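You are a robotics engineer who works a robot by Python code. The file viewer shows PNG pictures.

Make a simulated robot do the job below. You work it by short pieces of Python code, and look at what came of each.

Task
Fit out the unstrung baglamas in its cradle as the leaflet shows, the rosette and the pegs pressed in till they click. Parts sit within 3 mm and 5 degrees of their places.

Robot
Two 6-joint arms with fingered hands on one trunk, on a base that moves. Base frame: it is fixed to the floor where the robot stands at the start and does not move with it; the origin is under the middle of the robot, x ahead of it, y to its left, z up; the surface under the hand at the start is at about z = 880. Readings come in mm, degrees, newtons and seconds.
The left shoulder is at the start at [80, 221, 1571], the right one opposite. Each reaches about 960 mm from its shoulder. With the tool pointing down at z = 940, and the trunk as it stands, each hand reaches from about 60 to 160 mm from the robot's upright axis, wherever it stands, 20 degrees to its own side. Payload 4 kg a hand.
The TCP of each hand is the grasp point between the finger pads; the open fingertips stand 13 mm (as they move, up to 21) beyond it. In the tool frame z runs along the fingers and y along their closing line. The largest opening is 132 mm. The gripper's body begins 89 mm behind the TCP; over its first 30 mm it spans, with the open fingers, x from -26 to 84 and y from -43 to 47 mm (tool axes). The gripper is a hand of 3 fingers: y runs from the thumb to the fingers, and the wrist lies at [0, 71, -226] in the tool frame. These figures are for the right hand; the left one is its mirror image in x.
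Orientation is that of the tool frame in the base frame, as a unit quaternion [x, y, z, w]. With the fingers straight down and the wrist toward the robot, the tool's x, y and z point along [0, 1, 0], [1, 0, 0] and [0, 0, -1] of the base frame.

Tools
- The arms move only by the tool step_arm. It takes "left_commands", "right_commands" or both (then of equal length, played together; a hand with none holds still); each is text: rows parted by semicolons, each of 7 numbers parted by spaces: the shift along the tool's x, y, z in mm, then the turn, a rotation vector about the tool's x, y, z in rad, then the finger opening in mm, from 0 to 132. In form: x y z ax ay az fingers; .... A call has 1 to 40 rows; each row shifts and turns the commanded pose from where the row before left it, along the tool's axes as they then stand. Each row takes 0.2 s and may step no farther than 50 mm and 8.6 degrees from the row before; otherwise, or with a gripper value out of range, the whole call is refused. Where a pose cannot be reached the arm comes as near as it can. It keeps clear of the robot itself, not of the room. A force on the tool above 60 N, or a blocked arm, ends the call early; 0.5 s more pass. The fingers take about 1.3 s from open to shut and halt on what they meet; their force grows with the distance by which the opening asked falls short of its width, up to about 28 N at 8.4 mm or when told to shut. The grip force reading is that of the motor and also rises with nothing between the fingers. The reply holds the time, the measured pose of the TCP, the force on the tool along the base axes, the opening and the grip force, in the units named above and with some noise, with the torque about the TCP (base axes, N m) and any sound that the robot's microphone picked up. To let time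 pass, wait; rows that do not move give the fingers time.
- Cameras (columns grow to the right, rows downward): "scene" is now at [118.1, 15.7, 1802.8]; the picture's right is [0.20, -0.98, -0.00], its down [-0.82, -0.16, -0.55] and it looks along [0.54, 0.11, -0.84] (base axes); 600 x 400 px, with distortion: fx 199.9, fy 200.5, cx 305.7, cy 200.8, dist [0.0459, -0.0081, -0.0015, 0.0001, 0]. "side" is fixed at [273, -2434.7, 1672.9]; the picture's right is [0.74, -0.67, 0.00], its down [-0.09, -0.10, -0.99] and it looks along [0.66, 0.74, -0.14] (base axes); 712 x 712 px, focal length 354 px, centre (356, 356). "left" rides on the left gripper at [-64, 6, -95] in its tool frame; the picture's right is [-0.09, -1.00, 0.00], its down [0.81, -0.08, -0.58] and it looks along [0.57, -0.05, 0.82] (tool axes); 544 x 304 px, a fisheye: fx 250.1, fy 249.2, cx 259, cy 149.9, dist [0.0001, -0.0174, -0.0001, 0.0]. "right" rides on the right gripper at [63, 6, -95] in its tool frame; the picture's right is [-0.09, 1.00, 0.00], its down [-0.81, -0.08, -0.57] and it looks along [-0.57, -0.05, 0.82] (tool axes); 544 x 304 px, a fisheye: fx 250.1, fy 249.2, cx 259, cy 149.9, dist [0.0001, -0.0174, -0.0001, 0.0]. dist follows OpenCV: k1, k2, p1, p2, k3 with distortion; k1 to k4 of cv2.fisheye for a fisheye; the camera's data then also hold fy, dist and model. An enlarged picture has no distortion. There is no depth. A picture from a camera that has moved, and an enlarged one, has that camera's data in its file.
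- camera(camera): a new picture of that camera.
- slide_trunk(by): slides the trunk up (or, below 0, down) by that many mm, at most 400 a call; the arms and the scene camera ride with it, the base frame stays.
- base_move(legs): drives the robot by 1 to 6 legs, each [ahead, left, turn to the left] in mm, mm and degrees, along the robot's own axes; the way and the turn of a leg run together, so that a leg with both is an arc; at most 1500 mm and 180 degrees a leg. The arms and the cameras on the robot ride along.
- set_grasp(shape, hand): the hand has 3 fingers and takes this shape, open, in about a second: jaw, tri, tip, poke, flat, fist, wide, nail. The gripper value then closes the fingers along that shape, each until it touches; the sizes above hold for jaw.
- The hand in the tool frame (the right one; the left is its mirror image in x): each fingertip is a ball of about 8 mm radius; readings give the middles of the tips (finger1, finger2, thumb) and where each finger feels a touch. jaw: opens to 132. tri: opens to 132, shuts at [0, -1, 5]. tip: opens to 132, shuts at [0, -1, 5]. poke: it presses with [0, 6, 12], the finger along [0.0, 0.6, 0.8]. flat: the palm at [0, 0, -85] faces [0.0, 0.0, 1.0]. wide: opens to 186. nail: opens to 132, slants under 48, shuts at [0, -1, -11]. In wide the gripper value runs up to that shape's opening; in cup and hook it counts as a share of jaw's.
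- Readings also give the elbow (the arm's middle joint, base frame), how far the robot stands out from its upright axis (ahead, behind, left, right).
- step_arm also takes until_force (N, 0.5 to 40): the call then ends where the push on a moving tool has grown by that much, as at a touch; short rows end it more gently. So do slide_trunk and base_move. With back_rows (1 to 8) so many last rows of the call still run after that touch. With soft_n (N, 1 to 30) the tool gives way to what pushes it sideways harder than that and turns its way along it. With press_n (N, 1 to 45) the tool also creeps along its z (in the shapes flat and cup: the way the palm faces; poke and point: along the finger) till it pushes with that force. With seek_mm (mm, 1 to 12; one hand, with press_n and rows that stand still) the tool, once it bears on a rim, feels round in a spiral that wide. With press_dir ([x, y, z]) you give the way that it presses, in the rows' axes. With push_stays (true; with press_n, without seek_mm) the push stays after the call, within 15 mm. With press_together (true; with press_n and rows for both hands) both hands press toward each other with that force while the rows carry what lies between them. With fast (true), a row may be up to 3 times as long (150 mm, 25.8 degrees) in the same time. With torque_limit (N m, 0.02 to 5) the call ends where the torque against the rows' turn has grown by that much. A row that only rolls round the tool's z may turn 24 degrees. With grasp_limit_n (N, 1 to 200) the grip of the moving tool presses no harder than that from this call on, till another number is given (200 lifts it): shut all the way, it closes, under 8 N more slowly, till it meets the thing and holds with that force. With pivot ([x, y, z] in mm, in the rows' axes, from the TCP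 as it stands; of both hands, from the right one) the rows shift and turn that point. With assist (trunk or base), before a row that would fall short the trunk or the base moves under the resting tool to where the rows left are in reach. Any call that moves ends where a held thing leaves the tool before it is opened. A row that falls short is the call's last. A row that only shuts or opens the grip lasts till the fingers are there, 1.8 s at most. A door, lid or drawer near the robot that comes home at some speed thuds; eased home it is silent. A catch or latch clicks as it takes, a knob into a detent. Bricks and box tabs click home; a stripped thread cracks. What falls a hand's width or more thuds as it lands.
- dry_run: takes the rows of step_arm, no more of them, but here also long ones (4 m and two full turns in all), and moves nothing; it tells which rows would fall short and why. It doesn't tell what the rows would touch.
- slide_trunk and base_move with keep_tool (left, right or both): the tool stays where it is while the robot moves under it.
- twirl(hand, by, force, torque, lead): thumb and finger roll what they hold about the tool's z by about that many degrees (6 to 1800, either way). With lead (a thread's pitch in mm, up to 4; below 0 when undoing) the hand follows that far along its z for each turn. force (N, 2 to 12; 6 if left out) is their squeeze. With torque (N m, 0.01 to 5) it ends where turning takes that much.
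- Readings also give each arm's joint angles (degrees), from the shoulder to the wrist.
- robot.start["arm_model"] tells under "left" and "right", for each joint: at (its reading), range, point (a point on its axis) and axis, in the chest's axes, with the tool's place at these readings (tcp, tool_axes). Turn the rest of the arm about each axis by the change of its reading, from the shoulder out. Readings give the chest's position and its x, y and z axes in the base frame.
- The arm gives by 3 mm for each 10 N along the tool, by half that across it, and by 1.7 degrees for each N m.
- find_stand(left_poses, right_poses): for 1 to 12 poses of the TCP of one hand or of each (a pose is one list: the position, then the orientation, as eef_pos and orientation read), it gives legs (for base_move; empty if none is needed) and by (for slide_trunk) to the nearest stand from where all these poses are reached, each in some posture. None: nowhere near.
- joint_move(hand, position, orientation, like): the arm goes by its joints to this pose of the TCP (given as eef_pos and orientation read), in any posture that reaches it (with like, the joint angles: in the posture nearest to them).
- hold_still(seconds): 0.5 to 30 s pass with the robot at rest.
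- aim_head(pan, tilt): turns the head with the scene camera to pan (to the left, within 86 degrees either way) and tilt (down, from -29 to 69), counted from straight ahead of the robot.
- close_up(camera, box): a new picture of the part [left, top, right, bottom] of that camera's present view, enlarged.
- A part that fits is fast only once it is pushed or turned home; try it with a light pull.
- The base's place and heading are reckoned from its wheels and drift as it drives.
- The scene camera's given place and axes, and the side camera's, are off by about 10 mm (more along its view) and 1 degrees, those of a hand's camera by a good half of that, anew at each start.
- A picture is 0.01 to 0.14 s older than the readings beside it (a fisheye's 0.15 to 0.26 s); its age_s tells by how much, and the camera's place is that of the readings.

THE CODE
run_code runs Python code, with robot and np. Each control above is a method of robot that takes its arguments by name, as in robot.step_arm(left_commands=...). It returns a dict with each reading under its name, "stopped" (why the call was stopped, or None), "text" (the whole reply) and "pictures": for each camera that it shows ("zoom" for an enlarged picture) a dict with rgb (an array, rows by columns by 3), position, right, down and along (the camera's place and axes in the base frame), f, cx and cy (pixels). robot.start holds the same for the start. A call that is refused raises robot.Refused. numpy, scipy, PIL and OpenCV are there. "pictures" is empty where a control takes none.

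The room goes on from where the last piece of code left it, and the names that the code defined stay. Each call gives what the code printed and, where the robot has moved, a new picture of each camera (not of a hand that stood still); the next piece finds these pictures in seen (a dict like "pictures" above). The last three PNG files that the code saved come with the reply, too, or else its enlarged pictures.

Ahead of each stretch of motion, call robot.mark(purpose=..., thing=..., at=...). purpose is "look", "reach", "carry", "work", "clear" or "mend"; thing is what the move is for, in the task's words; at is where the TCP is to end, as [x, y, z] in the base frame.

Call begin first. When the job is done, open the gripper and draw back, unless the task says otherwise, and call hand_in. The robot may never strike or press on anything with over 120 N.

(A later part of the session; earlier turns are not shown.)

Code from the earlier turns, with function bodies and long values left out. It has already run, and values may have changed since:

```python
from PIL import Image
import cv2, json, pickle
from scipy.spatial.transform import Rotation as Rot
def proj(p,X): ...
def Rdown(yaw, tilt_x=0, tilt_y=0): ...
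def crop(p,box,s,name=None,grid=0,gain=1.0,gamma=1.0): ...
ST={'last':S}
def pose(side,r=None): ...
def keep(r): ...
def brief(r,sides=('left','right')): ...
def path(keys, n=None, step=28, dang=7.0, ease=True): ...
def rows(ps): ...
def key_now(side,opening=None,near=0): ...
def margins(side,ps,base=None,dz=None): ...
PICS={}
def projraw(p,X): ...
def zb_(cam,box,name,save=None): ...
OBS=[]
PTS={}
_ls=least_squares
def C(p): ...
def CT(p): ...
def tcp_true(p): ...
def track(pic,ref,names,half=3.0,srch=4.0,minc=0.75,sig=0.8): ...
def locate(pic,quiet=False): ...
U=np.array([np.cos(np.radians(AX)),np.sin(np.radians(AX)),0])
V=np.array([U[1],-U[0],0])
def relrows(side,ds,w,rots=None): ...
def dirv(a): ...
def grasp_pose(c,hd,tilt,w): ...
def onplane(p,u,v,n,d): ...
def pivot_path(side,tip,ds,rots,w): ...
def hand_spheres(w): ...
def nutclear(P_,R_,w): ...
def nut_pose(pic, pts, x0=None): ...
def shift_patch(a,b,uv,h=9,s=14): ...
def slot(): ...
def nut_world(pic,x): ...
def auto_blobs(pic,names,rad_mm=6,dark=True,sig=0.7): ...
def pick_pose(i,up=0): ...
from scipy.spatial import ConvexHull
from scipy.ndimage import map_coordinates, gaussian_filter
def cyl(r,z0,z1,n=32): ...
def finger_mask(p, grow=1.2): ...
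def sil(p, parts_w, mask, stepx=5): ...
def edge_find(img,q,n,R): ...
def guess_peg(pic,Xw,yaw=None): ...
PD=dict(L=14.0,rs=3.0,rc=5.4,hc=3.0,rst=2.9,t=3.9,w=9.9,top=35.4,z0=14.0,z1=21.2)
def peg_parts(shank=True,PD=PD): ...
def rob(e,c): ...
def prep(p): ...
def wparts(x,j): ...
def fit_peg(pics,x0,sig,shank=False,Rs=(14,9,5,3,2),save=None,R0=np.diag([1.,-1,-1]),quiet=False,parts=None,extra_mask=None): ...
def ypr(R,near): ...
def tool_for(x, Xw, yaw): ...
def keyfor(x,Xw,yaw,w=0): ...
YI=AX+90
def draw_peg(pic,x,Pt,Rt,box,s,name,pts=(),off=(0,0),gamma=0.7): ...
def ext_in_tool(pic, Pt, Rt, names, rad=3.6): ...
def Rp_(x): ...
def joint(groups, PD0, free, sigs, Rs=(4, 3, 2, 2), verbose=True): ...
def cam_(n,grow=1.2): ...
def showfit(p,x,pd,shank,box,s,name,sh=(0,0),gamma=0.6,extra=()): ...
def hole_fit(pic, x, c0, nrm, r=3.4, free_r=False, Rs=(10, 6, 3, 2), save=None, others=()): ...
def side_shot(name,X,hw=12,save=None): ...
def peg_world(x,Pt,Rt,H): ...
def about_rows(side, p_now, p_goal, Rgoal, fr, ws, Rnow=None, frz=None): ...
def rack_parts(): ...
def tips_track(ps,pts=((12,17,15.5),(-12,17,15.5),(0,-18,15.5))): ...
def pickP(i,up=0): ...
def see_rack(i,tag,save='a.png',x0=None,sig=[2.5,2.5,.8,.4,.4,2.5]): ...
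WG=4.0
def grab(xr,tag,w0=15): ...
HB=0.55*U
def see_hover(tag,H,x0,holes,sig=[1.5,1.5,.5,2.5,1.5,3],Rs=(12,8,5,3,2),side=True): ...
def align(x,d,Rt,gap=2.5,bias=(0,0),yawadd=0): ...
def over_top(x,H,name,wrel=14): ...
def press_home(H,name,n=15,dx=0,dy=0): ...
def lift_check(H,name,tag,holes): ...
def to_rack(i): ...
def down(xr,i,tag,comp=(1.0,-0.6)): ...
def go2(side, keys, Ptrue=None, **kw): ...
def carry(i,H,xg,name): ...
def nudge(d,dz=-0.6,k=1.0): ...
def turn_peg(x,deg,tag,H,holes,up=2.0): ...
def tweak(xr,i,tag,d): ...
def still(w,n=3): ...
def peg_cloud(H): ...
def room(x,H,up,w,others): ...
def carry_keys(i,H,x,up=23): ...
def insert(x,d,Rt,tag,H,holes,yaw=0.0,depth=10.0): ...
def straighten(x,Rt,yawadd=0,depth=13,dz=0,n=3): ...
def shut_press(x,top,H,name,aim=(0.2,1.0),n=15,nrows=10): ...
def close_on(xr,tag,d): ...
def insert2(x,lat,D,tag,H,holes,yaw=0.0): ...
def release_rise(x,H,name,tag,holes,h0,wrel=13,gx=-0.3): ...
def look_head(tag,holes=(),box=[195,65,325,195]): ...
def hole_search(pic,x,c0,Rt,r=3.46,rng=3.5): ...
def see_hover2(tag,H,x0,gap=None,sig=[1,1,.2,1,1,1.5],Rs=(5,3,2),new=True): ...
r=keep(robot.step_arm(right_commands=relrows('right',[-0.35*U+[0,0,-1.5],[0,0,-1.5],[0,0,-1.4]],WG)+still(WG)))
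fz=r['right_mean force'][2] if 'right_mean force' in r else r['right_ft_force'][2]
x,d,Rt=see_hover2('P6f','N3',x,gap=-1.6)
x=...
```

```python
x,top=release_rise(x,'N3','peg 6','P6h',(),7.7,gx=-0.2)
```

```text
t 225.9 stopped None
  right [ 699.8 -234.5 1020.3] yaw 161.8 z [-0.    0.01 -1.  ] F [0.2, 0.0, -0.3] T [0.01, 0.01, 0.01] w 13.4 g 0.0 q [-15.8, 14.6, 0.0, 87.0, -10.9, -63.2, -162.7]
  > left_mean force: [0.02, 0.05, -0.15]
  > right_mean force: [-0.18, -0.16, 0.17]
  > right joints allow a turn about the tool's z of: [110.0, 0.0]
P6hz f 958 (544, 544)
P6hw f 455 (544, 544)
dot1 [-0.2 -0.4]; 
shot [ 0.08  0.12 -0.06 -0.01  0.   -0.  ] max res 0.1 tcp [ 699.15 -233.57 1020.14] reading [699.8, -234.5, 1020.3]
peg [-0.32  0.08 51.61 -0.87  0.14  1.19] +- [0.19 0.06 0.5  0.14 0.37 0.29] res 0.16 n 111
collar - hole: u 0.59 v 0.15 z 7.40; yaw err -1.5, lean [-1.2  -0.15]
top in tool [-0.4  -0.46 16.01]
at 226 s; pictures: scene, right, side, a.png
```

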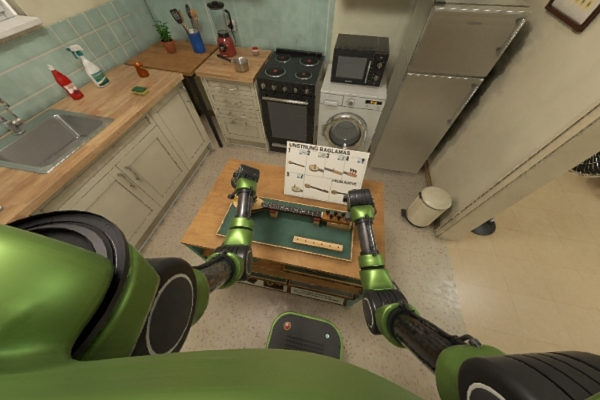

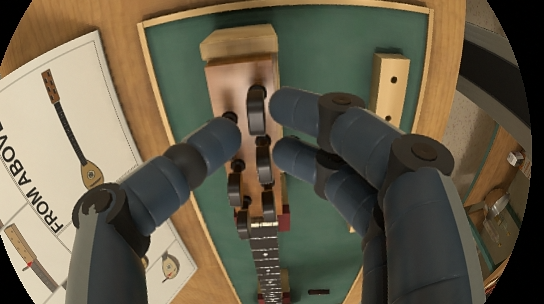

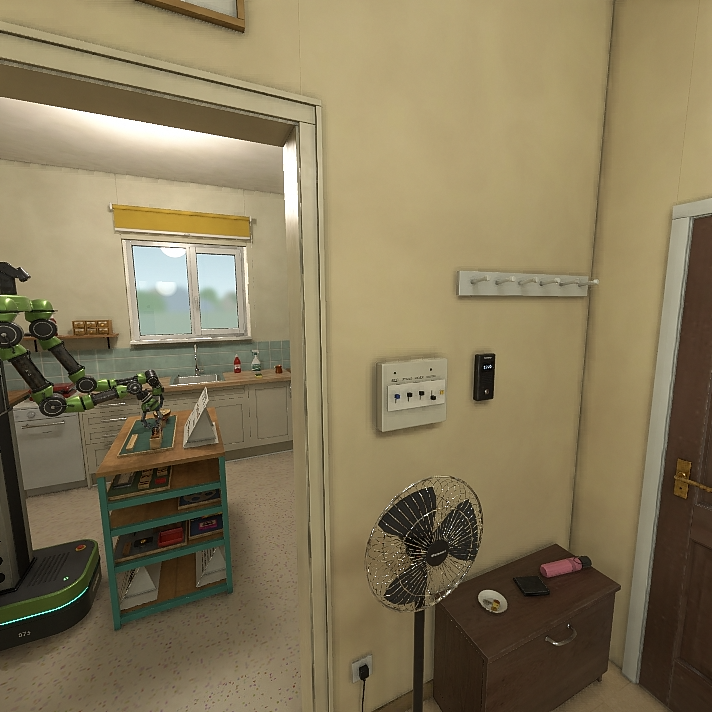

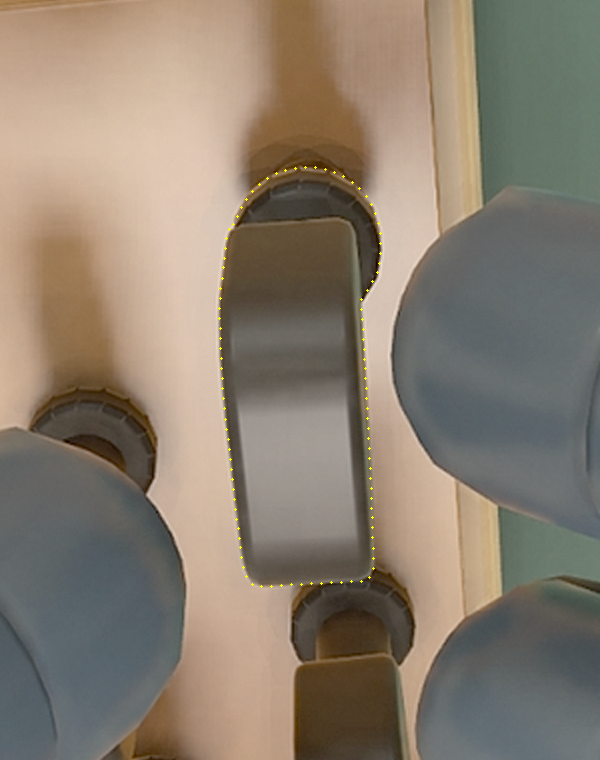

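```python
robot.mark(purpose='work',thing='peg 6',at=list(map(float,PTS['N3']+[0,0,47])))
r=keep(robot.step_arm(right_commands='0 -0.3 -1.5 0 0 0 13'+still(0,3)));ST['open_right']=0;print(r['right_fingertips'],r['right_gripper_width'],r['right_grip_force'])
side_shot('tmp',PTS['N3']+[0,0,20],8);crop(PICS['tmp'],[290,230,470,450],3,'c.png',grid=10,gamma=0.7)
r=keep(robot.step_arm(right_commands='; '.join(['0 %.2f 0 0 0 0 0'%y for y in (0,0,0,.2,.3,.3,.2,0,0,0,0)]),press_n=15));brief(r,('right',));print(r['right_fingertips'])
side_shot('tmp',PTS['N3']+[0,0,20],8);crop(PICS['tmp'],[290,230,470,450],3,'b.png',grid=10,gamma=0.7)
if 'snap' in r['text']: x,o,a=lift_check('N3','peg 6','P6i',())
```

```text
[[11.9, -0.3, 2.6], [-11.9, 0.6, 3.7], [0.1, -0.3, -0.6]] 0.1 27.9
tmp f 5661 (712, 712)
t 230.0 stopped None
  right [ 702.7 -234.8 1008. ] yaw 161.8 z [ 0.    0.01 -1.  ] F [0.3, -0.9, 13.8] T [-0.01, 0.01, 0.02] w 0.1 g 27.7 q [-15.8, 14.7, 0.0, 84.2, -11.2, -60.2, -162.1]
  > left_mean force: [0.03, 0.13, -0.06]
  > right_mean force: [0.11, -0.35, 14.08]
  > right joints allow a turn about the tool's z of: [120.0, 0.0]
  > heard: snap
[[11.9, -1.3, 2.0], [-12.0, -0.8, 3.2], [0.2, 0.5, -1.0]]
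tmp f 5661 (712, 712)
t 231.3 stopped None
  right [ 701.4 -233.3 1020. ] yaw 161.8 z [-0.01  0.01 -1.  ] F [-0.5, 0.6, -0.3] T [0.02, -0.01, 0.01] w 14.8 g 0.1 q [-16.0, 14.7, 0.0, 86.4, -11.0, -62.8, -162.5]
  > left_mean force: [-0.01, -0.05, 0.17]
  > right_mean force: [0.0, -0.25, 0.22]
  > right joints allow a turn about the tool's z of: [110.0, 0.0]
P6iz f 958 (544, 544)
P6iw f 455 (544, 544)
blob miss 257.6927776960106 529.3762839748698

peg [ 0.52  0.23 57.58 -0.04  0.23  1.52] +- [0.18 0.07 0.47 0.14 0.36 0.28] res 0.18 n 105
collar - hole: u 1.27 v 2.11 z 0.50; yaw err -1.8, lean [-0.42 -0.02]
at 231 s; pictures: scene, side, c.png, b.png, a.png
```

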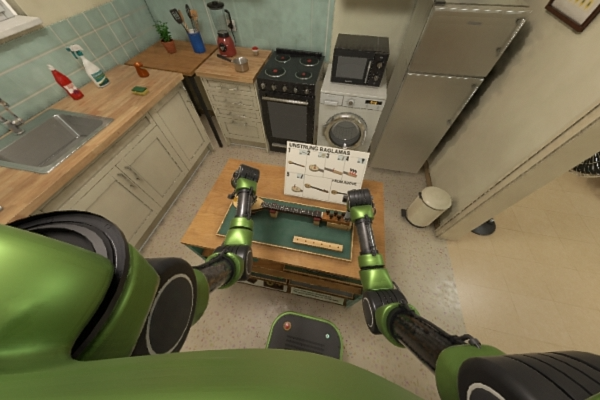

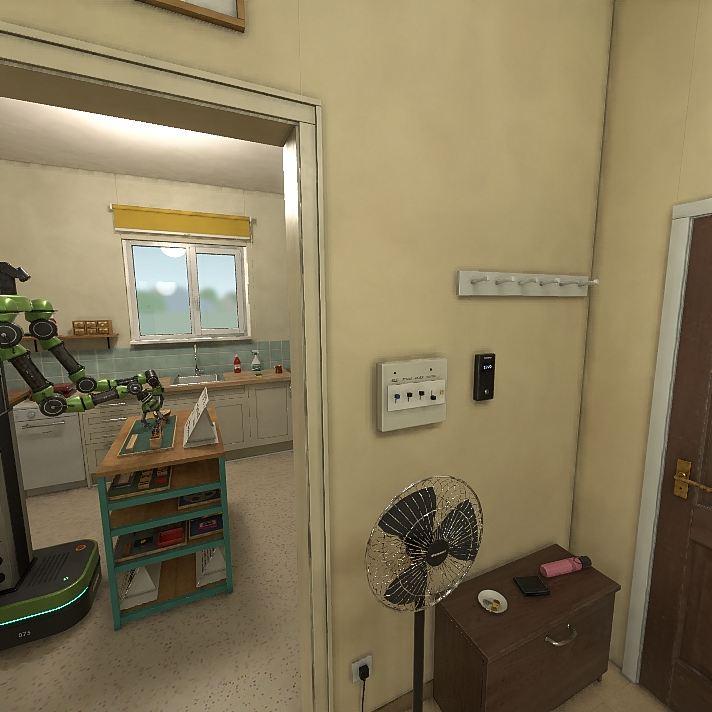

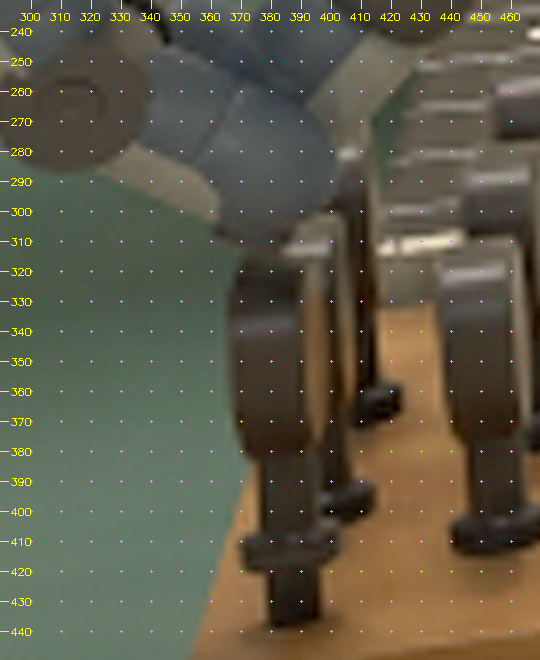

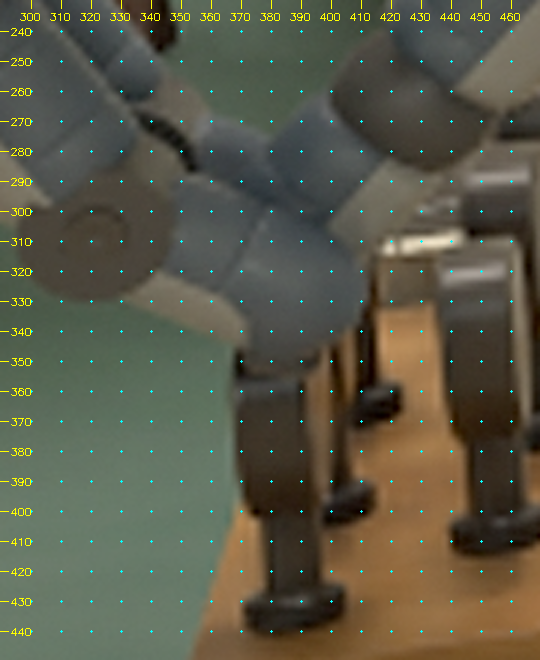

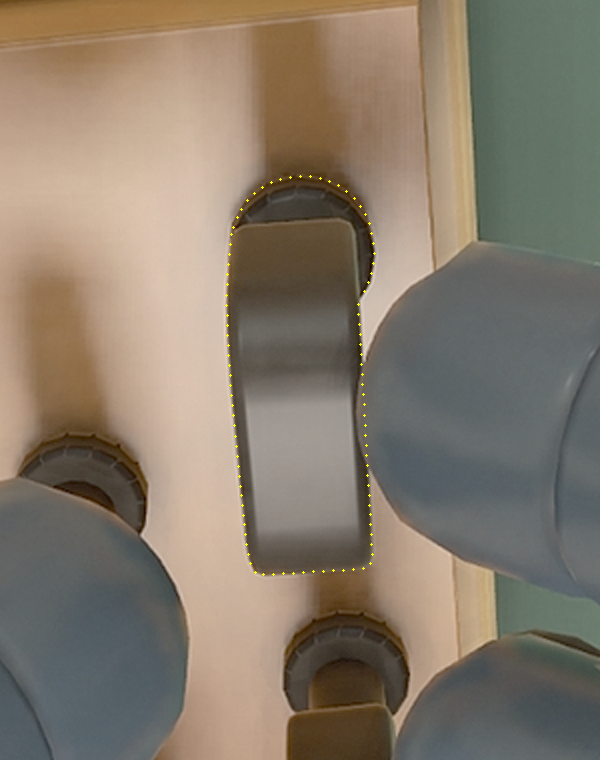

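```python
r=robot.camera(camera='left');p=dict(r['pictures']['left']);p['cam']='left';Image.fromarray(p['rgb']).resize((1088,608),Image.BICUBIC).save('a.png')
BC=np.array([767.1,263.7,900]);uv=np.ravel(projraw(p,BC));print(uv)
try:
    zb_('left',[uv[0]-45,uv[1]-45,uv[0]+45,uv[1]+45],'B1','b.png')
except Exception as e: print(e)
r=robot.camera(camera='scene');p=dict(r['pictures']['scene']);p['cam']='scene';uv=np.ravel(projraw(p,[815,265,930]));print(uv)
zb_('scene',[uv[0]-27,uv[1]-20,uv[0]+27,uv[1]+20],'B2','c.png')
print({k:v.round(1) for k,v in PTS.items() if k[0] in 'batl'})
```

```text
[221.32 -20.12]
-65.11758027102942 is not a number from 0 to 304
[244.37 210.94]
B2 f 1984 (396, 600)
{'aF': array([914.7, 263.3, 962.9]), 'aN': array([832.5, 289.7, 962.8]), 'b1': array([779.4, 254.7, 902.8]), 'b2': array([777.1, 256.4, 902.9]), 'b3': array([768.6, 262.5, 902.8]), 'b4': array([766.4, 264.2, 902.9]), 'b5': array([757.9, 270.4, 902.9]), 'b6': array([755.6, 272.1, 902.9]), 'aFt': array([901.8, 278.9, 963. ]), 'aNn': array([849.9, 287.4, 963. ]), 'aNt': array([852.4, 294.9, 963. ]), 'lF': array([899.6, 275.5, 961.5]), 'tF': array([897.7, 301.7, 962.5]), 'tN': array([868.8, 310.7, 962.6])}
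at 231 s; pictures: a.png, c.png
```

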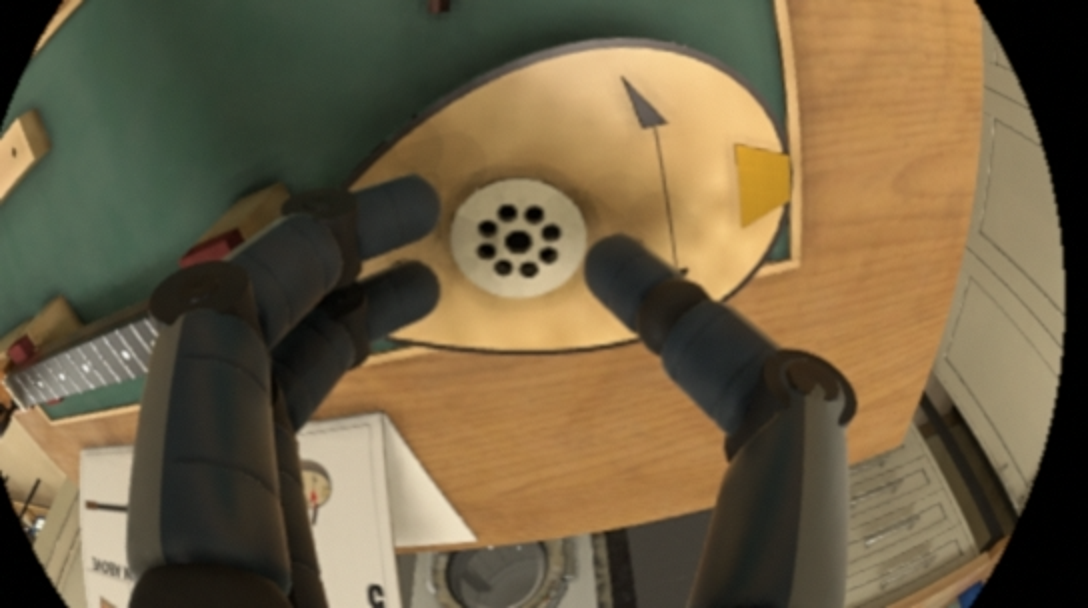

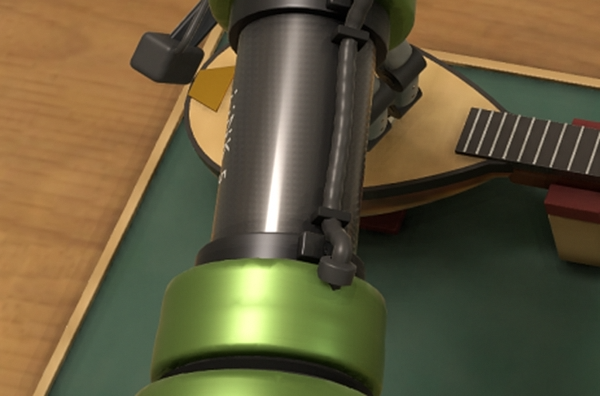

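```python
side_shot('B3',BC,8);p=C('B3');uv=proj(p,BC).astype(int);print(uv)
crop(PICS['B3'],[uv[0]-90,uv[1]-45,uv[0]+90,uv[1]+45],6,'a.png',grid=10,gamma=0.6)
for n in ['b1','b2','b3','b4','b5','b6']: print(n,proj(p,PTS[n]).round(1))
print([ (k,v['cam'],round(v['f'])) for k,v in PICS.items() if any(o[0]==k and o[1].startswith('b') for o in OBS)])
zb_('scene',[282,138,372,208],'LF','b.png')
```

```text
B3 f 5661 (712, 712)
[365 384]
b1 [402.4 376.5]
b2 [395.5 376.8]
b3 [369.6 377.9]
b4 [362.8 378.1]
b5 [336.9 379.2]
b6 [330.  379.5]
[('zb', 'left', 1590), ('C1a', 'scene', 2210), ('L1c', 'left', 1102), ('C2a', 'scene', 1727), ('L3b', 'left', 681), ('L4b', 'left', 643), ('L6d', 'left', 977)]
LF f 1140 (396, 600)
at 231 s; pictures: a.png, b.png
```

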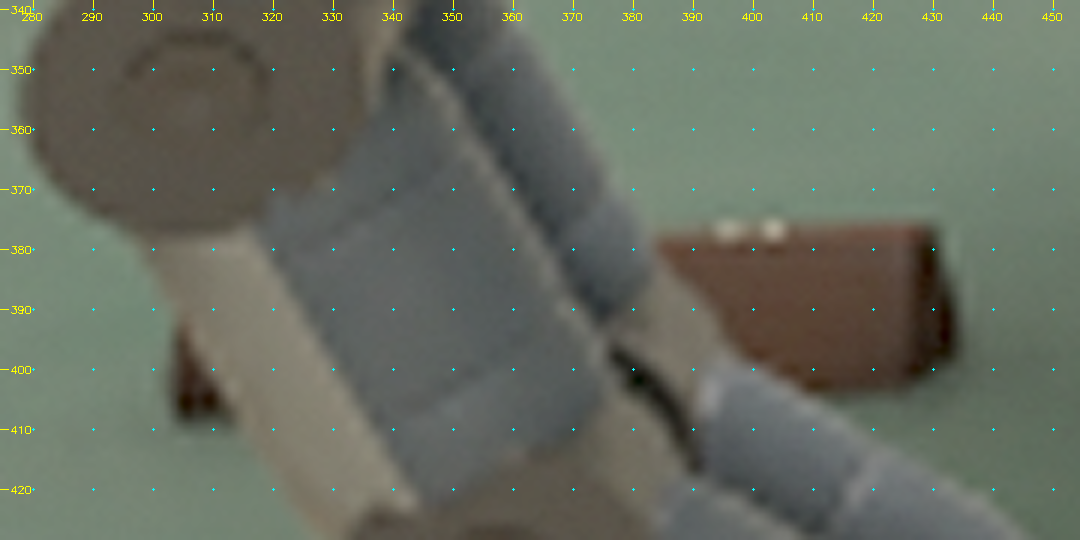

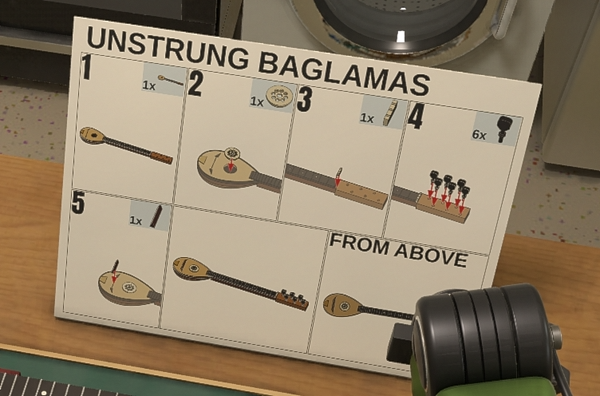

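```python
ims=[]
for n in ['zb','L1c','L3b','L6d','P1s2','C1a']:
    p=C(n);uv=proj(p,BC);s=p['f']/((BC-p['position'])@p['along']);hw=int(34*s)
    box=[max(0,int(uv[0]-hw)),max(0,int(uv[1]-hw)),int(uv[0]+hw),int(uv[1]+hw)]
    a=crop(PICS[n],box,1,gamma=0.55);ims.append(cv2.resize(a,(440,440),interpolation=cv2.INTER_CUBIC));print(n,round(s,1),p['position'].round(0),box)
Image.fromarray(np.vstack([np.hstack(ims[:3]),np.hstack(ims[3:])])).save('a.png')
```

```text
zb 6.1 [ 686.  156. 1129.] [21, 105, 437, 521]
L1c 5.4 [ 601.  125. 1088.] [54, 126, 422, 494]
L3b 4.7 [ 619.  125. 1030.] [50, 143, 368, 461]
L6d 5.9 [ 652.  153. 1071.] [35, 123, 433, 521]
P1s2 2.3 [  248. -2446.  1681.] [109, 239, 267, 397]
C1a 1.9 [ 104.   16. 1832.] [183, 297, 311, 425]
at 231 s; pictures: a.png
```

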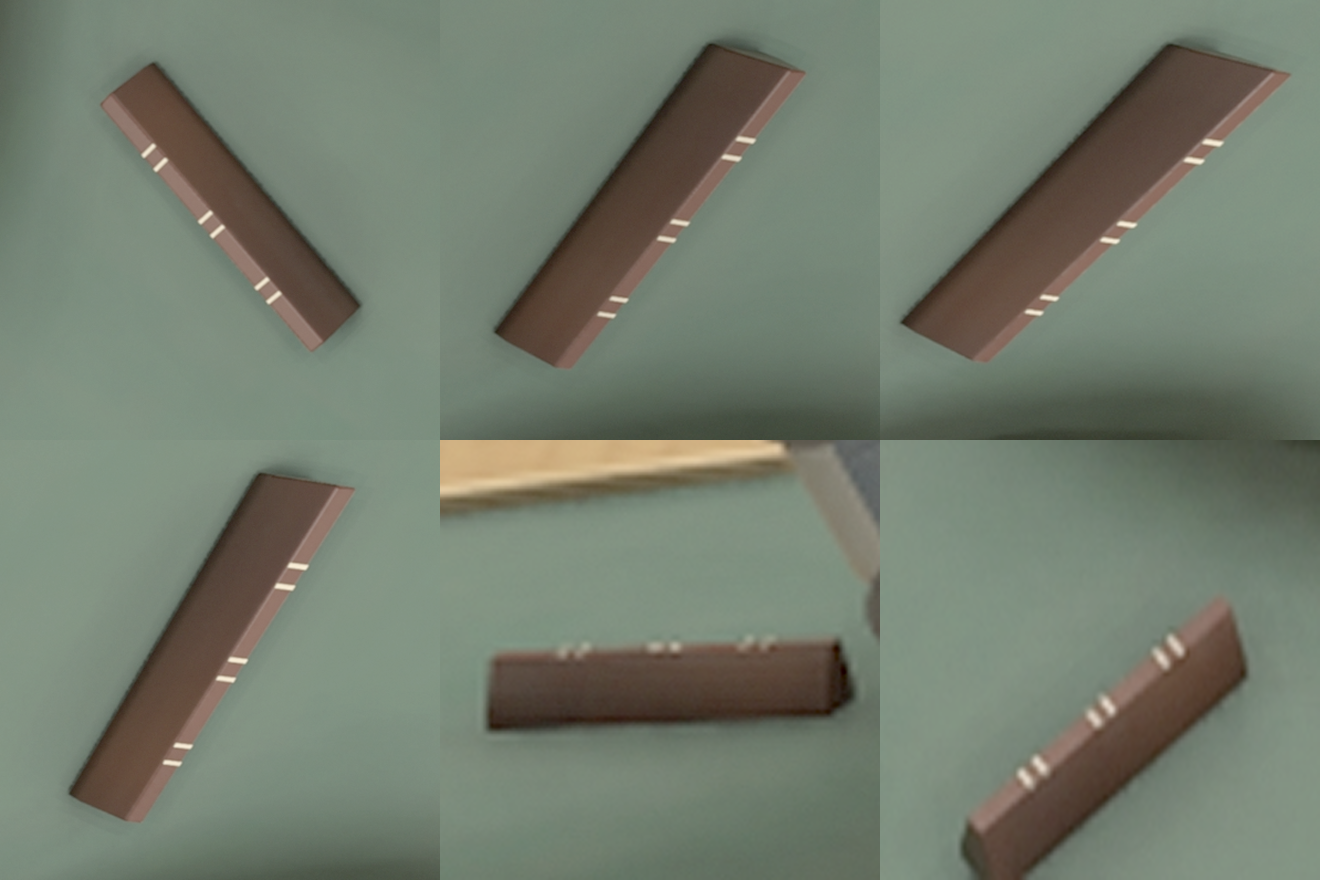

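```python
def br_verts(q):
    L,wb,h0,wt,H=q
    return np.array([(sx*L/2,sy*w,z) for sx in (1,-1) for sy in (1,-1) for w,z in ((wb,0),(wb,h0),(wt,H))])
def br_world(q,ps): # ps: x,y,z(base),yaw of the long axis
    return ps[:3]+br_verts(q)@Rot.from_euler('z',ps[3],degrees=True).as_matrix().T
bm=np.array([PTS['b%d'%i] for i in range(1,7)]);cen=bm.mean(0);dirb=bm[0]-bm[5];yawb=np.degrees(np.arctan2(dirb[1],dirb[0]));print(cen,yawb,np.linalg.norm(dirb))
names=['zb','L1c','L3b','L4b','L6d','C1a','P1s2','P1side']
cs=[C(n) for n in names];ims=[prep(p) for p in cs]
z=np.r_[50,4.5,3,1.4,11,cen[0],cen[1],891.8,yawb,np.zeros(2*len(cs))];z0=z.copy()
for R in (8,5,3,2,2):
    T=[]
    for k,(p,im) in enumerate(zip(cs,ims)):
        p2=dict(p);p2['cx']=p['cx']+z[9+2*k];p2['cy']=p['cy']+z[10+2*k];Wd=[br_world(z[:5],z[5:9])];s=p['f']/((BC-p['position'])@p['along'])
        S_=sil(p2,Wd,np.zeros(im.shape[:2],np.uint8),3);n=np.array([a[4] for a in S_]);X=np.array([Wd[0][i]*(1-t)+Wd[0][j]*t for _,i,j,t,_ in S_]);q=proj(p2,X);dd,g=edge_find(im,q,n,max(2,R*s/5))
        T.append((p,S_,q+dd[:,None]*n,n,np.clip(g/3,0,1)))
    def f(z):
        Wd=br_world(z[:5],z[5:9]);o=[(z[:9]-z0[:9])/[3,2,2,1,2,1,1,1,1],z[9:]/2.0]
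        for k,(p,S_,q,n,w) in enumerate(T):
            X=np.array([Wd[i]*(1-t)+Wd[j]*t for _,i,j,t,_ in S_]);o.append(rob(((proj(p,X)+z[9+2*k:11+2*k]-q)*n).sum(1)*w/1.2,0.8))
        return np.concatenate(o)
    z=_ls(f,z).x
print(z[:9].round(2),z[9:].round(1));BQ=z[:5].copy();BP=z[5:9].copy()
print('taper deg',np.degrees(np.arctan((BQ[1]-BQ[3])/(BQ[4]-BQ[2]))))
out=[]
for k in (0,1,4,6):
    p=cs[k];uv=proj(p,BC);s=p['f']/((BC-p['position'])@p['along']);hw=int(31*s);box=[max(0,int(uv[0]-hw)),max(0,int(uv[1]-hw)),int(uv[0]+hw),int(uv[1]+hw)];sc=560/(2*hw)
    a=cv2.resize(crop(PICS[names[k]],box,1,gamma=0.55),(560,560),interpolation=cv2.INTER_CUBIC)
    for v in (proj(p,br_world(BQ,BP))+z[9+2*k:11+2*k]-box[:2]+.5)*sc-.5: cv2.circle(a,(int(round(v[0])),int(round(v[1]))),2,(255,255,0),-1)
    out.append(a)
Image.fromarray(np.vstack([np.hstack(out[:2]),np.hstack(out[2:])])).save('a.png')
```

```text
[767.48 263.38 902.86] -36.30363546893198 29.442833218705456
[ 49.73   4.8    0.45   1.41  10.93 767.28 263.01 892.13 -36.11] [-1.2  1.1  0.1 -2.1 -0.9 -1.3 -1.5 -2.1  0.3 -1.1 -1.8 -1.   1.   1.4  1.   1.5]
taper deg 17.907034753968915
at 231 s; pictures: a.png
```

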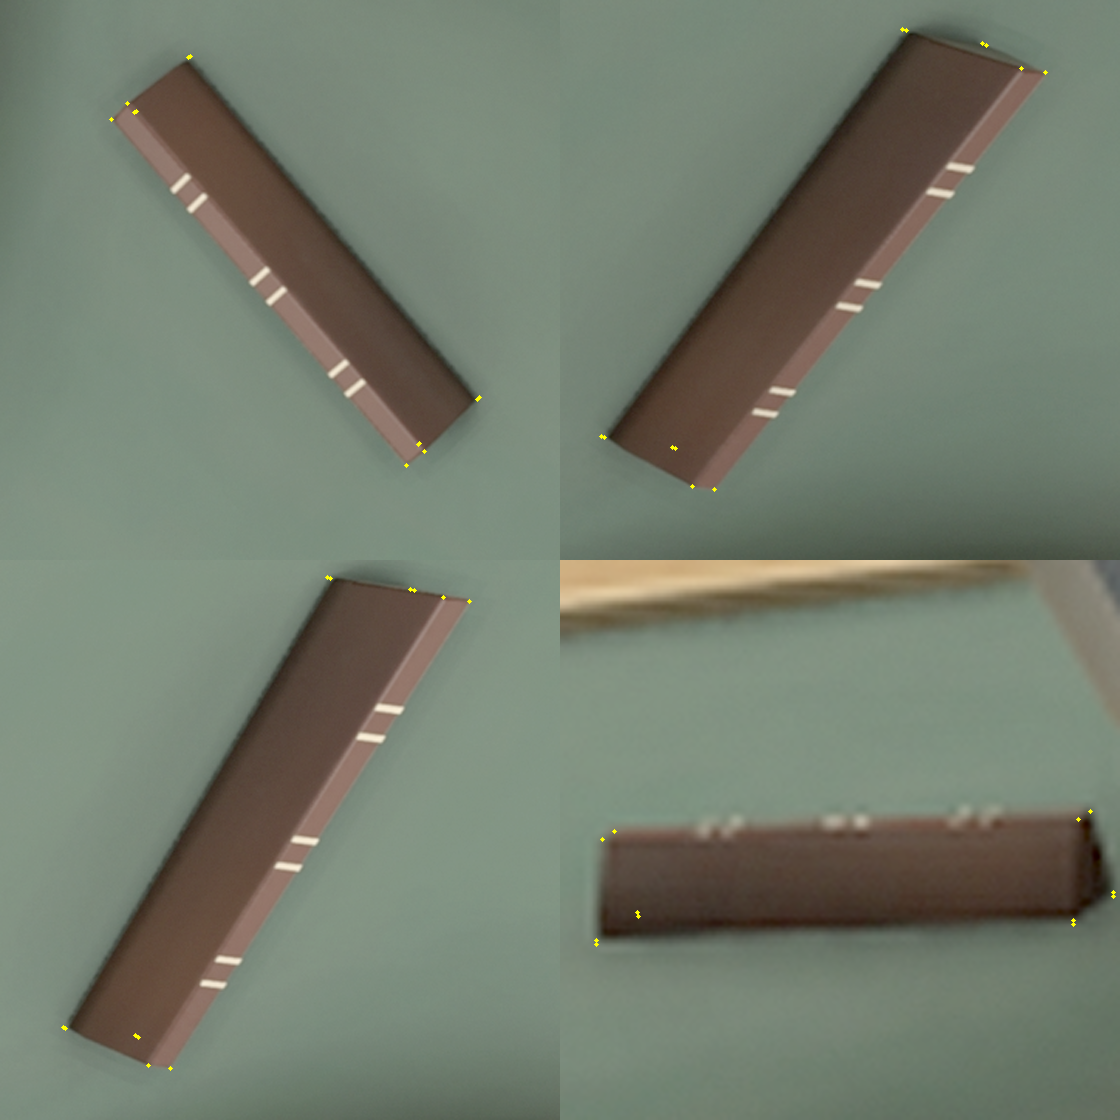

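```python
zb_('left',[295,20,435,160],'B4','b.png');track('B4','L12c',['aN','aNn','aNt','tN','tF','aFt']);PLt,RLt=locate('B4')
YB=BP[3]-90
BG=np.array([0,-0.5,16.2])   # the bridge's base centre in the tool frame when gripped
def bpose(up): return BP[:3]+[0,0,up]-Rdown(YB)@BG
kl=[(np.array([806,255,998.]),YB,0,0,26),(bpose(52)+[4,-1,0],YB,0,0,20),(bpose(15),YB,0,0,19)]
PR=pose('right')[0]
kr=[(PR+[0,0,22]-8*V,160,0,0,20),(PR+[0,0,75]-90*V-25*U,150,0,0,40)]
off=pose('left')[0]-PLt;kl=[(k[0]+off,*k[1:]) for k in kl]
pl=path([key_now('left',34,near=YB)]+kl);pr=path([key_now('right',15,near=160)]+kr,n=len(pl)-1)
print(len(pl),margins('left',pl),margins('right',pr));tips_track(pl,((12,19,15.5),(-12,19,15.5),(0,-20,15.5),(0,-50,-42)))
print(margins('left',[(bpose(0),Rdown(YB),0),(np.array([875,283.6,978.]),Rdown(-107.9),0),(np.array([875,283.6,1010.]),Rdown(-107.9),0)]))
```

```text
B4 f 650 (544, 544)
B4 {'aN': (0.99, [0.8, -0.1]), 'aNn': (0.98, [0.4, 0.0]), 'aNt': (0.99, [0.3, -0.2]), 'tN': (0.98, [0.2, -0.3]), 'tF': (0.99, [-0.1, -0.1]), 'aFt': (0.96, [0.1, 0.0])}
shot [-0.5   0.09 -1.4   0.01 -0.01  0.03] max res 1.6 tcp [ 848.    243.02 1003.62] reading [849.2, 243.3, 1001.8]
9 (array([42., 41., 40., 39., 40., 42., 45., 47., 48.]), array([  15.,    8.,    0.,   78.,  -36.,  -67., -114.])) (array([ 9., 10., 11., 12., 13., 14., 16., 17., 18.]), array([ -18.,    4.,    0.,  112.,  -19.,  -81., -154.]))
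-129 [(471, 738, 986), (479, 715, 986), (511, 740, 986), (539, 751, 1044)]
-128 [(471, 725, 986), (479, 702, 986), (511, 727, 986), (540, 737, 1043)]
-127 [(470, 709, 984), (478, 686, 984), (511, 710, 984), (539, 720, 1041)]
-126 [(469, 693, 980), (477, 670, 980), (510, 694, 980), (538, 703, 1037)]
-126 [(467, 675, 968), (474, 653, 968), (508, 676, 968), (536, 686, 1025)]
-126 [(465, 662, 950), (473, 639, 950), (506, 663, 950), (534, 672, 1007)]
-126 [(465, 658, 933), (472, 635, 933), (506, 659, 933), (534, 668, 991)]
-126 [(465, 656, 918), (472, 633, 918), (505, 657, 918), (534, 666, 976)]
-126 [(465, 656, 906), (472, 633, 906), (505, 656, 906), (534, 666, 964)]
(array([50., 39., 34.]), array([  17.,   29.,    0.,   64.,  -39.,  -81., -104.]))
at 231 s; pictures: b.png
```

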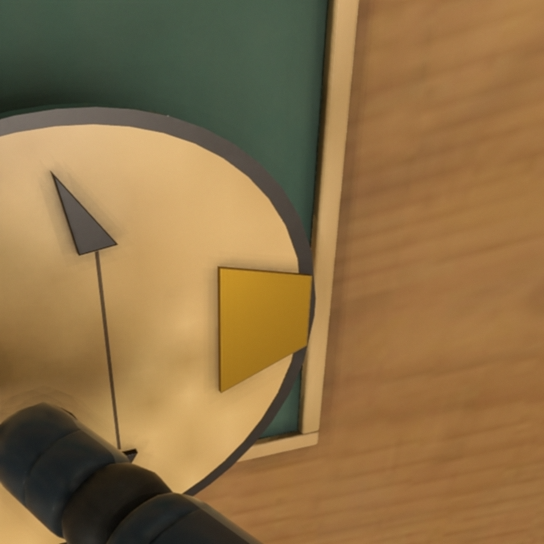

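```python
robot.mark(purpose='reach',thing='bridge',at=list(map(float,bpose(0))))
pl=path([key_now('left',34,near=YB)]+kl,step=22);pr=path([key_now('right',15,near=160)]+kr,n=len(pl)-1)
r=keep(robot.step_arm(left_commands=rows(pl)+still(19),right_commands=rows(pr)+still(40)));brief(r);ST['open_left']=19;ST['open_right']=40;print(r['left_fingertips'])
zb_('left',[185,25,335,175],'B5','b.png')
def br_tool(x): return x[:3]+br_verts(BQ)@Rp_(x).T
def guess_br(pic,ps):
    P,R=tcp_true(pic);return np.r_[R.T@(ps[:3]-P),Rot.from_matrix(R.T@Rdown(ps[3]-90)).as_rotvec(degrees=True)]
BQ=np.array([49.6,4.65,0.45,1.4,10.8])
g=guess_br('B5',BP);print(g)
xb=fit_peg(['B5'],g,[2.5,2.5,.8,.4,.4,1],Rs=(20,14,9,5,3,2),parts=[br_verts(BQ)],save='a.png')
```

```text
t 234.0 stopped None
  left [766.3 263.7 922. ] yaw -126.4 z [-0. -0. -1.] F [0.0, -0.1, 0.2] T [0.01, 0.0, -0.01] w 19.8 g 0.2 q [15.8, 7.6, 0.0, 79.5, -35.5, -66.8, -115.3]
  right [ 608.2 -231.3 1094. ] yaw 150.3 z [-0. -0. -1.] F [0.0, 0.3, -0.9] T [0.0, 0.0, -0.02] w 39.6 g 0.1 q [-17.9, 4.0, 0.0, 113.0, -18.6, -81.0, -153.9]
  > left_mean force: [0.5, -0.12, 0.11]
  > right_mean force: [-0.1, 0.12, -0.35]
  > left joints allow a turn about the tool's z of: [40.0, -100.0]
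  > right joints allow a turn about the tool's z of: [60.0, -10.0]
[[-11.7, 18.4, 5.2], [11.5, 17.0, 5.6], [0.3, -18.9, 3.9]]
B5 f 800 (544, 544)
[ 0.74  0.1  30.25  0.13  0.11 -0.26]
peg [ 1.29  0.12 30.8   0.19  0.26 -0.36] +- [0.19 0.03 0.38 0.38 0.37 0.11] res 0.16 n 141
at 234 s; pictures: scene, right, left, side, b.png, a.png
```

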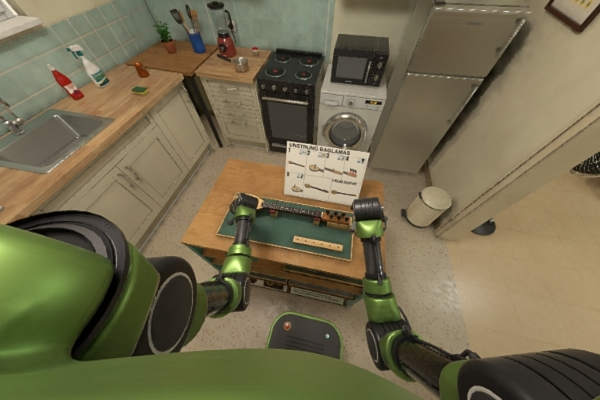

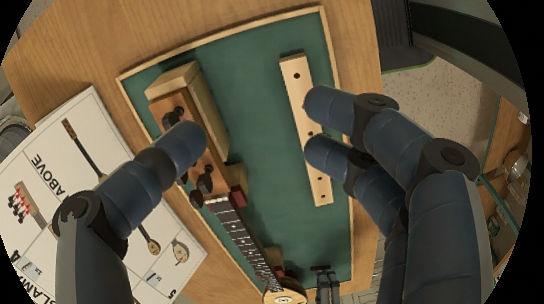

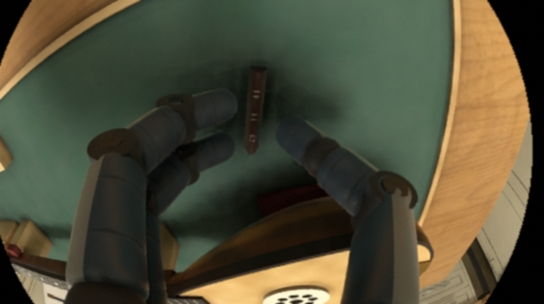

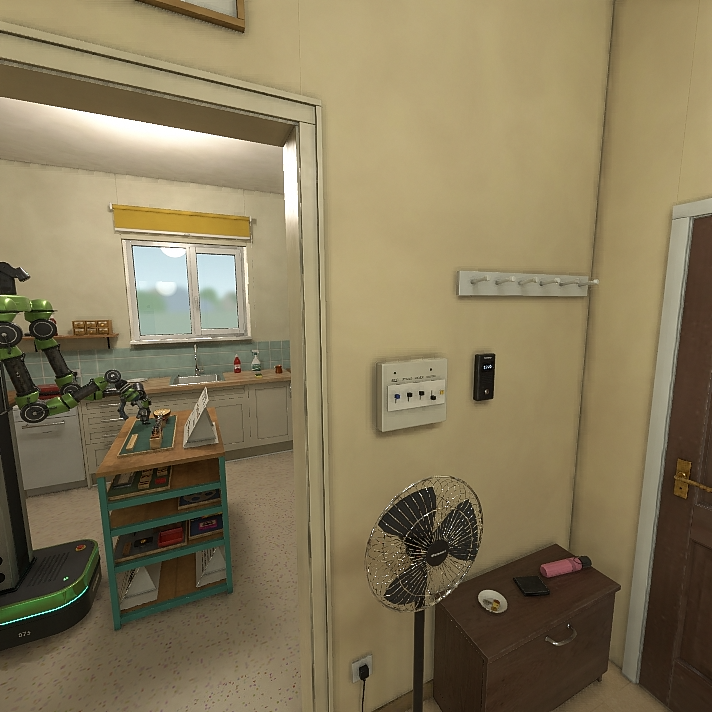

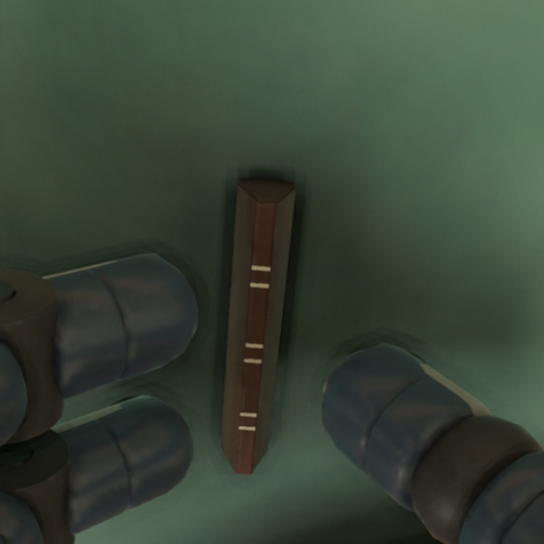

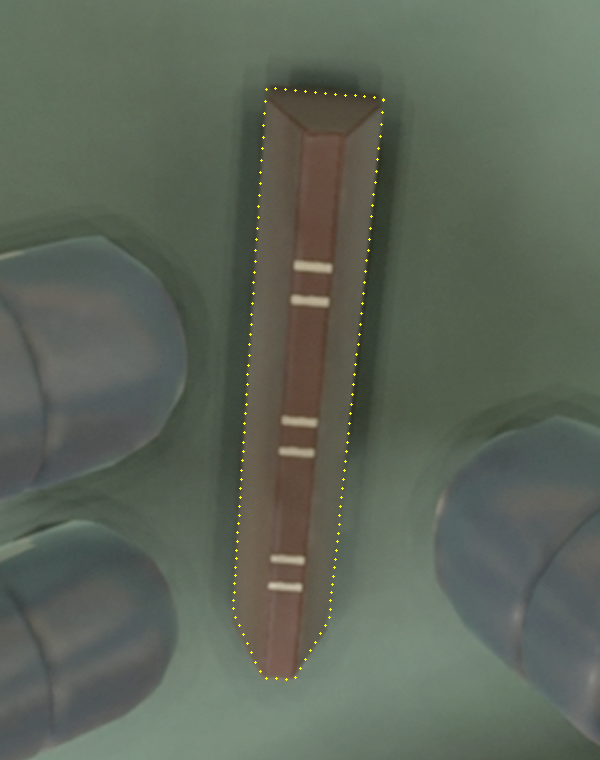

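```python
txt='1.0 0.4 7 0 0 0 15; 0 0 5 0 0 0 15; 0 0 1.5 0 0 0 15; 0 0 1 0 0 0 15; 0 0 0.8 0 0 0 15; 0 0 0.7 0 0 0 15'+still(15)
r=keep(robot.step_arm(left_commands=txt,until_force=3));brief(r,('left',));ST['open_left']=15;print(r['left_fingertips'])
zb_('left',[185,35,335,185],'B6')
xb=fit_peg(['B6'],xb-[1,0.4,15.5,0,0,0],[2.5,2.5,1.2,.4,.4,1],Rs=(20,14,9,5,3,2),parts=[br_verts(BQ)],save='a.png')
side_shot('B6s',BC,8);uv=proj(C('B6s'),BC).astype(int);crop(PICS['B6s'],[uv[0]-100,uv[1]-80,uv[0]+100,uv[1]+50],5,'b.png',gamma=0.6);
```

```text
t 236.1 stopped None
  left [767.1 262.  907. ] yaw -126.4 z [-0. -0. -1.] F [-0.8, -0.1, 0.9] T [-0.03, -0.01, 0.02] w 14.3 g 0.1 q [15.5, 8.2, 0.0, 76.2, -36.3, -64.7, -113.2]
  > left_mean force: [0.31, 0.04, 0.6]
  > right_mean force: [-0.04, -0.02, -0.03]
  > left joints allow a turn about the tool's z of: [40.0, -300.0]
[[-12.6, 15.8, 4.6], [10.9, 16.1, 4.7], [0.3, -15.7, 3.8]]
B6 f 812 (544, 544)
peg [ 0.28 -1.77 15.9   0.18  0.03 -0.3 ] +- [0.22 0.03 0.4  0.39 0.36 0.09] res 0.11 n 154
B6s f 5661 (712, 712)
at 236 s; pictures: scene, left, side, a.png, b.png
```

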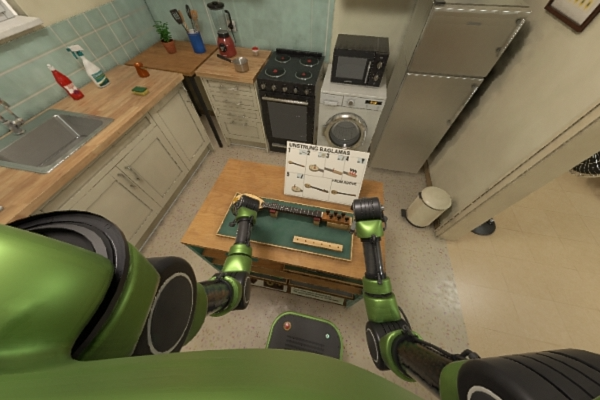

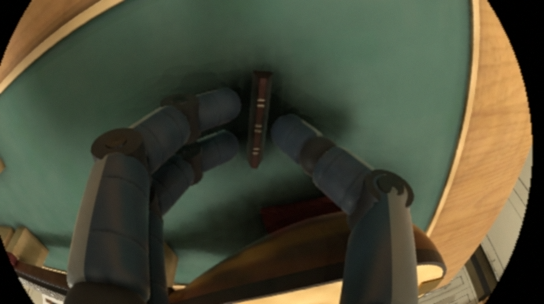

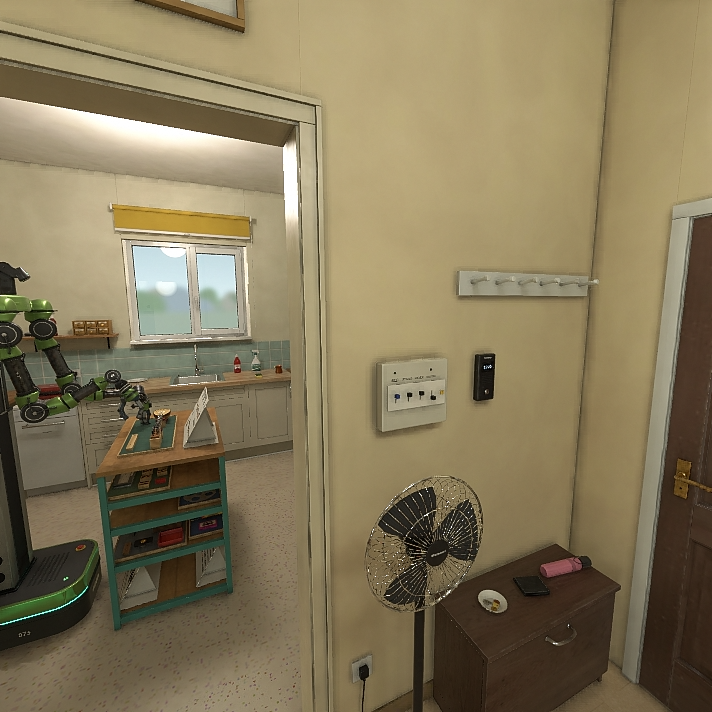

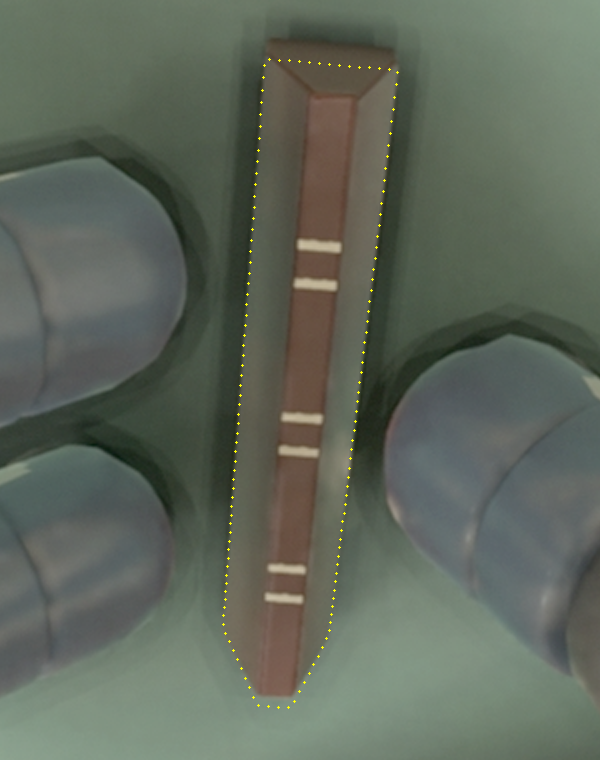

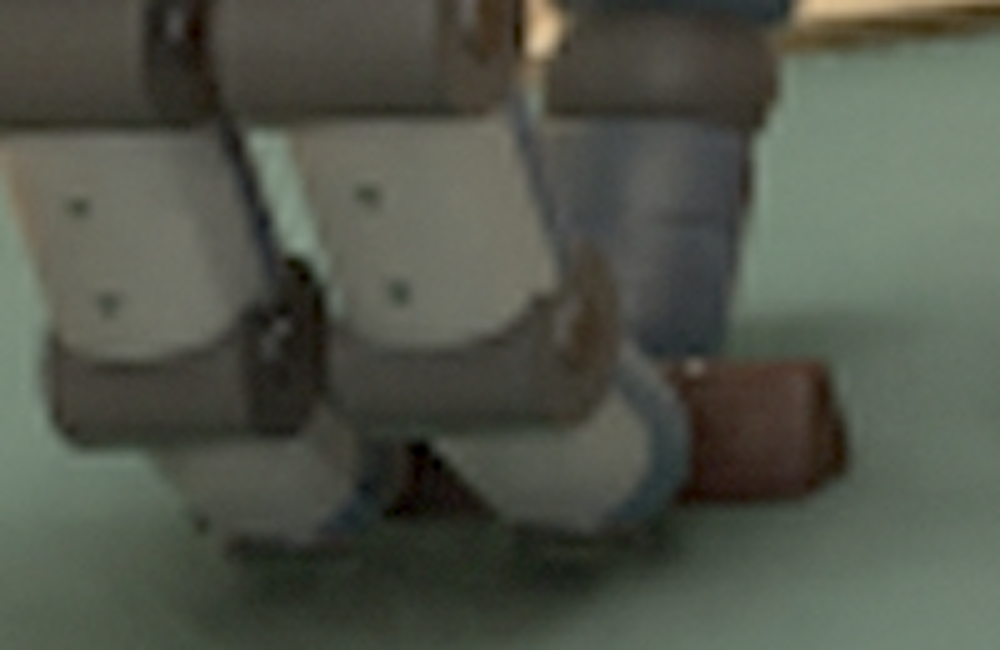

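```python
r=keep(robot.step_arm(left_commands='-0.5 -1.0 0 0 0 0 15'+still(15),grasp_limit_n=4));brief(r,('left',))
zb_('left',[185,35,335,185],'B7')
BQ=np.array([49.6,4.55,3.0,1.4,10.8])
xb=fit_peg(['B7'],xb-[1.0,-1.0,0,0,0,0],[2.5,2.5,.8,.4,.4,1],Rs=(20,14,9,5,3,2),parts=[br_verts(BQ)],save='b.png')
if abs(xb[1]+0.5)<0.9:
    r=keep(robot.step_arm(left_commands='0 0 0 0 0 0 0'+still(0),grasp_limit_n=4));brief(r,('left',));ST['open_left']=0;print(r['left_fingertips'])
    zb_('left',[185,35,335,185],'B8')
    xb=fit_peg(['B8'],xb,[1.5,1.5,.8,5,1,3],Rs=(14,9,5,3,2),parts=[br_verts(BQ)],save='a.png')
```

```text
t 237.1 stopped None
  left [767.2 261.8 905.6] yaw -126.4 z [-0. -0. -1.] F [-0.6, -0.2, 0.1] T [0.01, -0.01, -0.02] w 14.8 g 0.1 q [15.6, 8.2, 0.0, 76.2, -36.3, -64.7, -113.3]
  > left_mean force: [-0.3, 0.01, -0.08]
  > right_mean force: [0.02, -0.13, 0.03]
  > left joints allow a turn about the tool's z of: [40.0, -300.0]
B7 f 812 (544, 544)
peg [-0.59 -1.04 15.96  0.16 -0.02 -0.28] +- [0.16 0.03 0.29 0.38 0.35 0.09] res 0.09 n 155
t 238.6 stopped None
  left [768.  262.3 907.8] yaw -126.4 z [-0. -0. -1.] F [-0.4, 0.3, -0.1] T [0.0, 0.01, -0.02] w 0.2 g 3.8 q [15.6, 8.2, 0.0, 76.3, -36.3, -64.7, -113.4]
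  > left_mean force: [-0.17, -0.1, 0.42]
  > left_touch: [[-12.2, 2.2, 8.6], [10.8, 2.3, 7.8], [0.5, -3.4, 6.5]]
  > right_mean force: [-0.05, -0.16, 0.04]
  > left joints allow a turn about the tool's z of: [40.0, -300.0]
[[-12.2, 8.2, 5.8], [11.8, 8.2, 6.0], [0.3, -10.3, 4.1]]
B8 f 812 (544, 544)
peg [-0.68 -1.55 15.72  1.43 -0.01 -0.52] +- [0.22 0.09 0.41 1.33 0.64 0.13] res 0.13 n 89
at 239 s; pictures: scene, left, side, b.png, a.png
```

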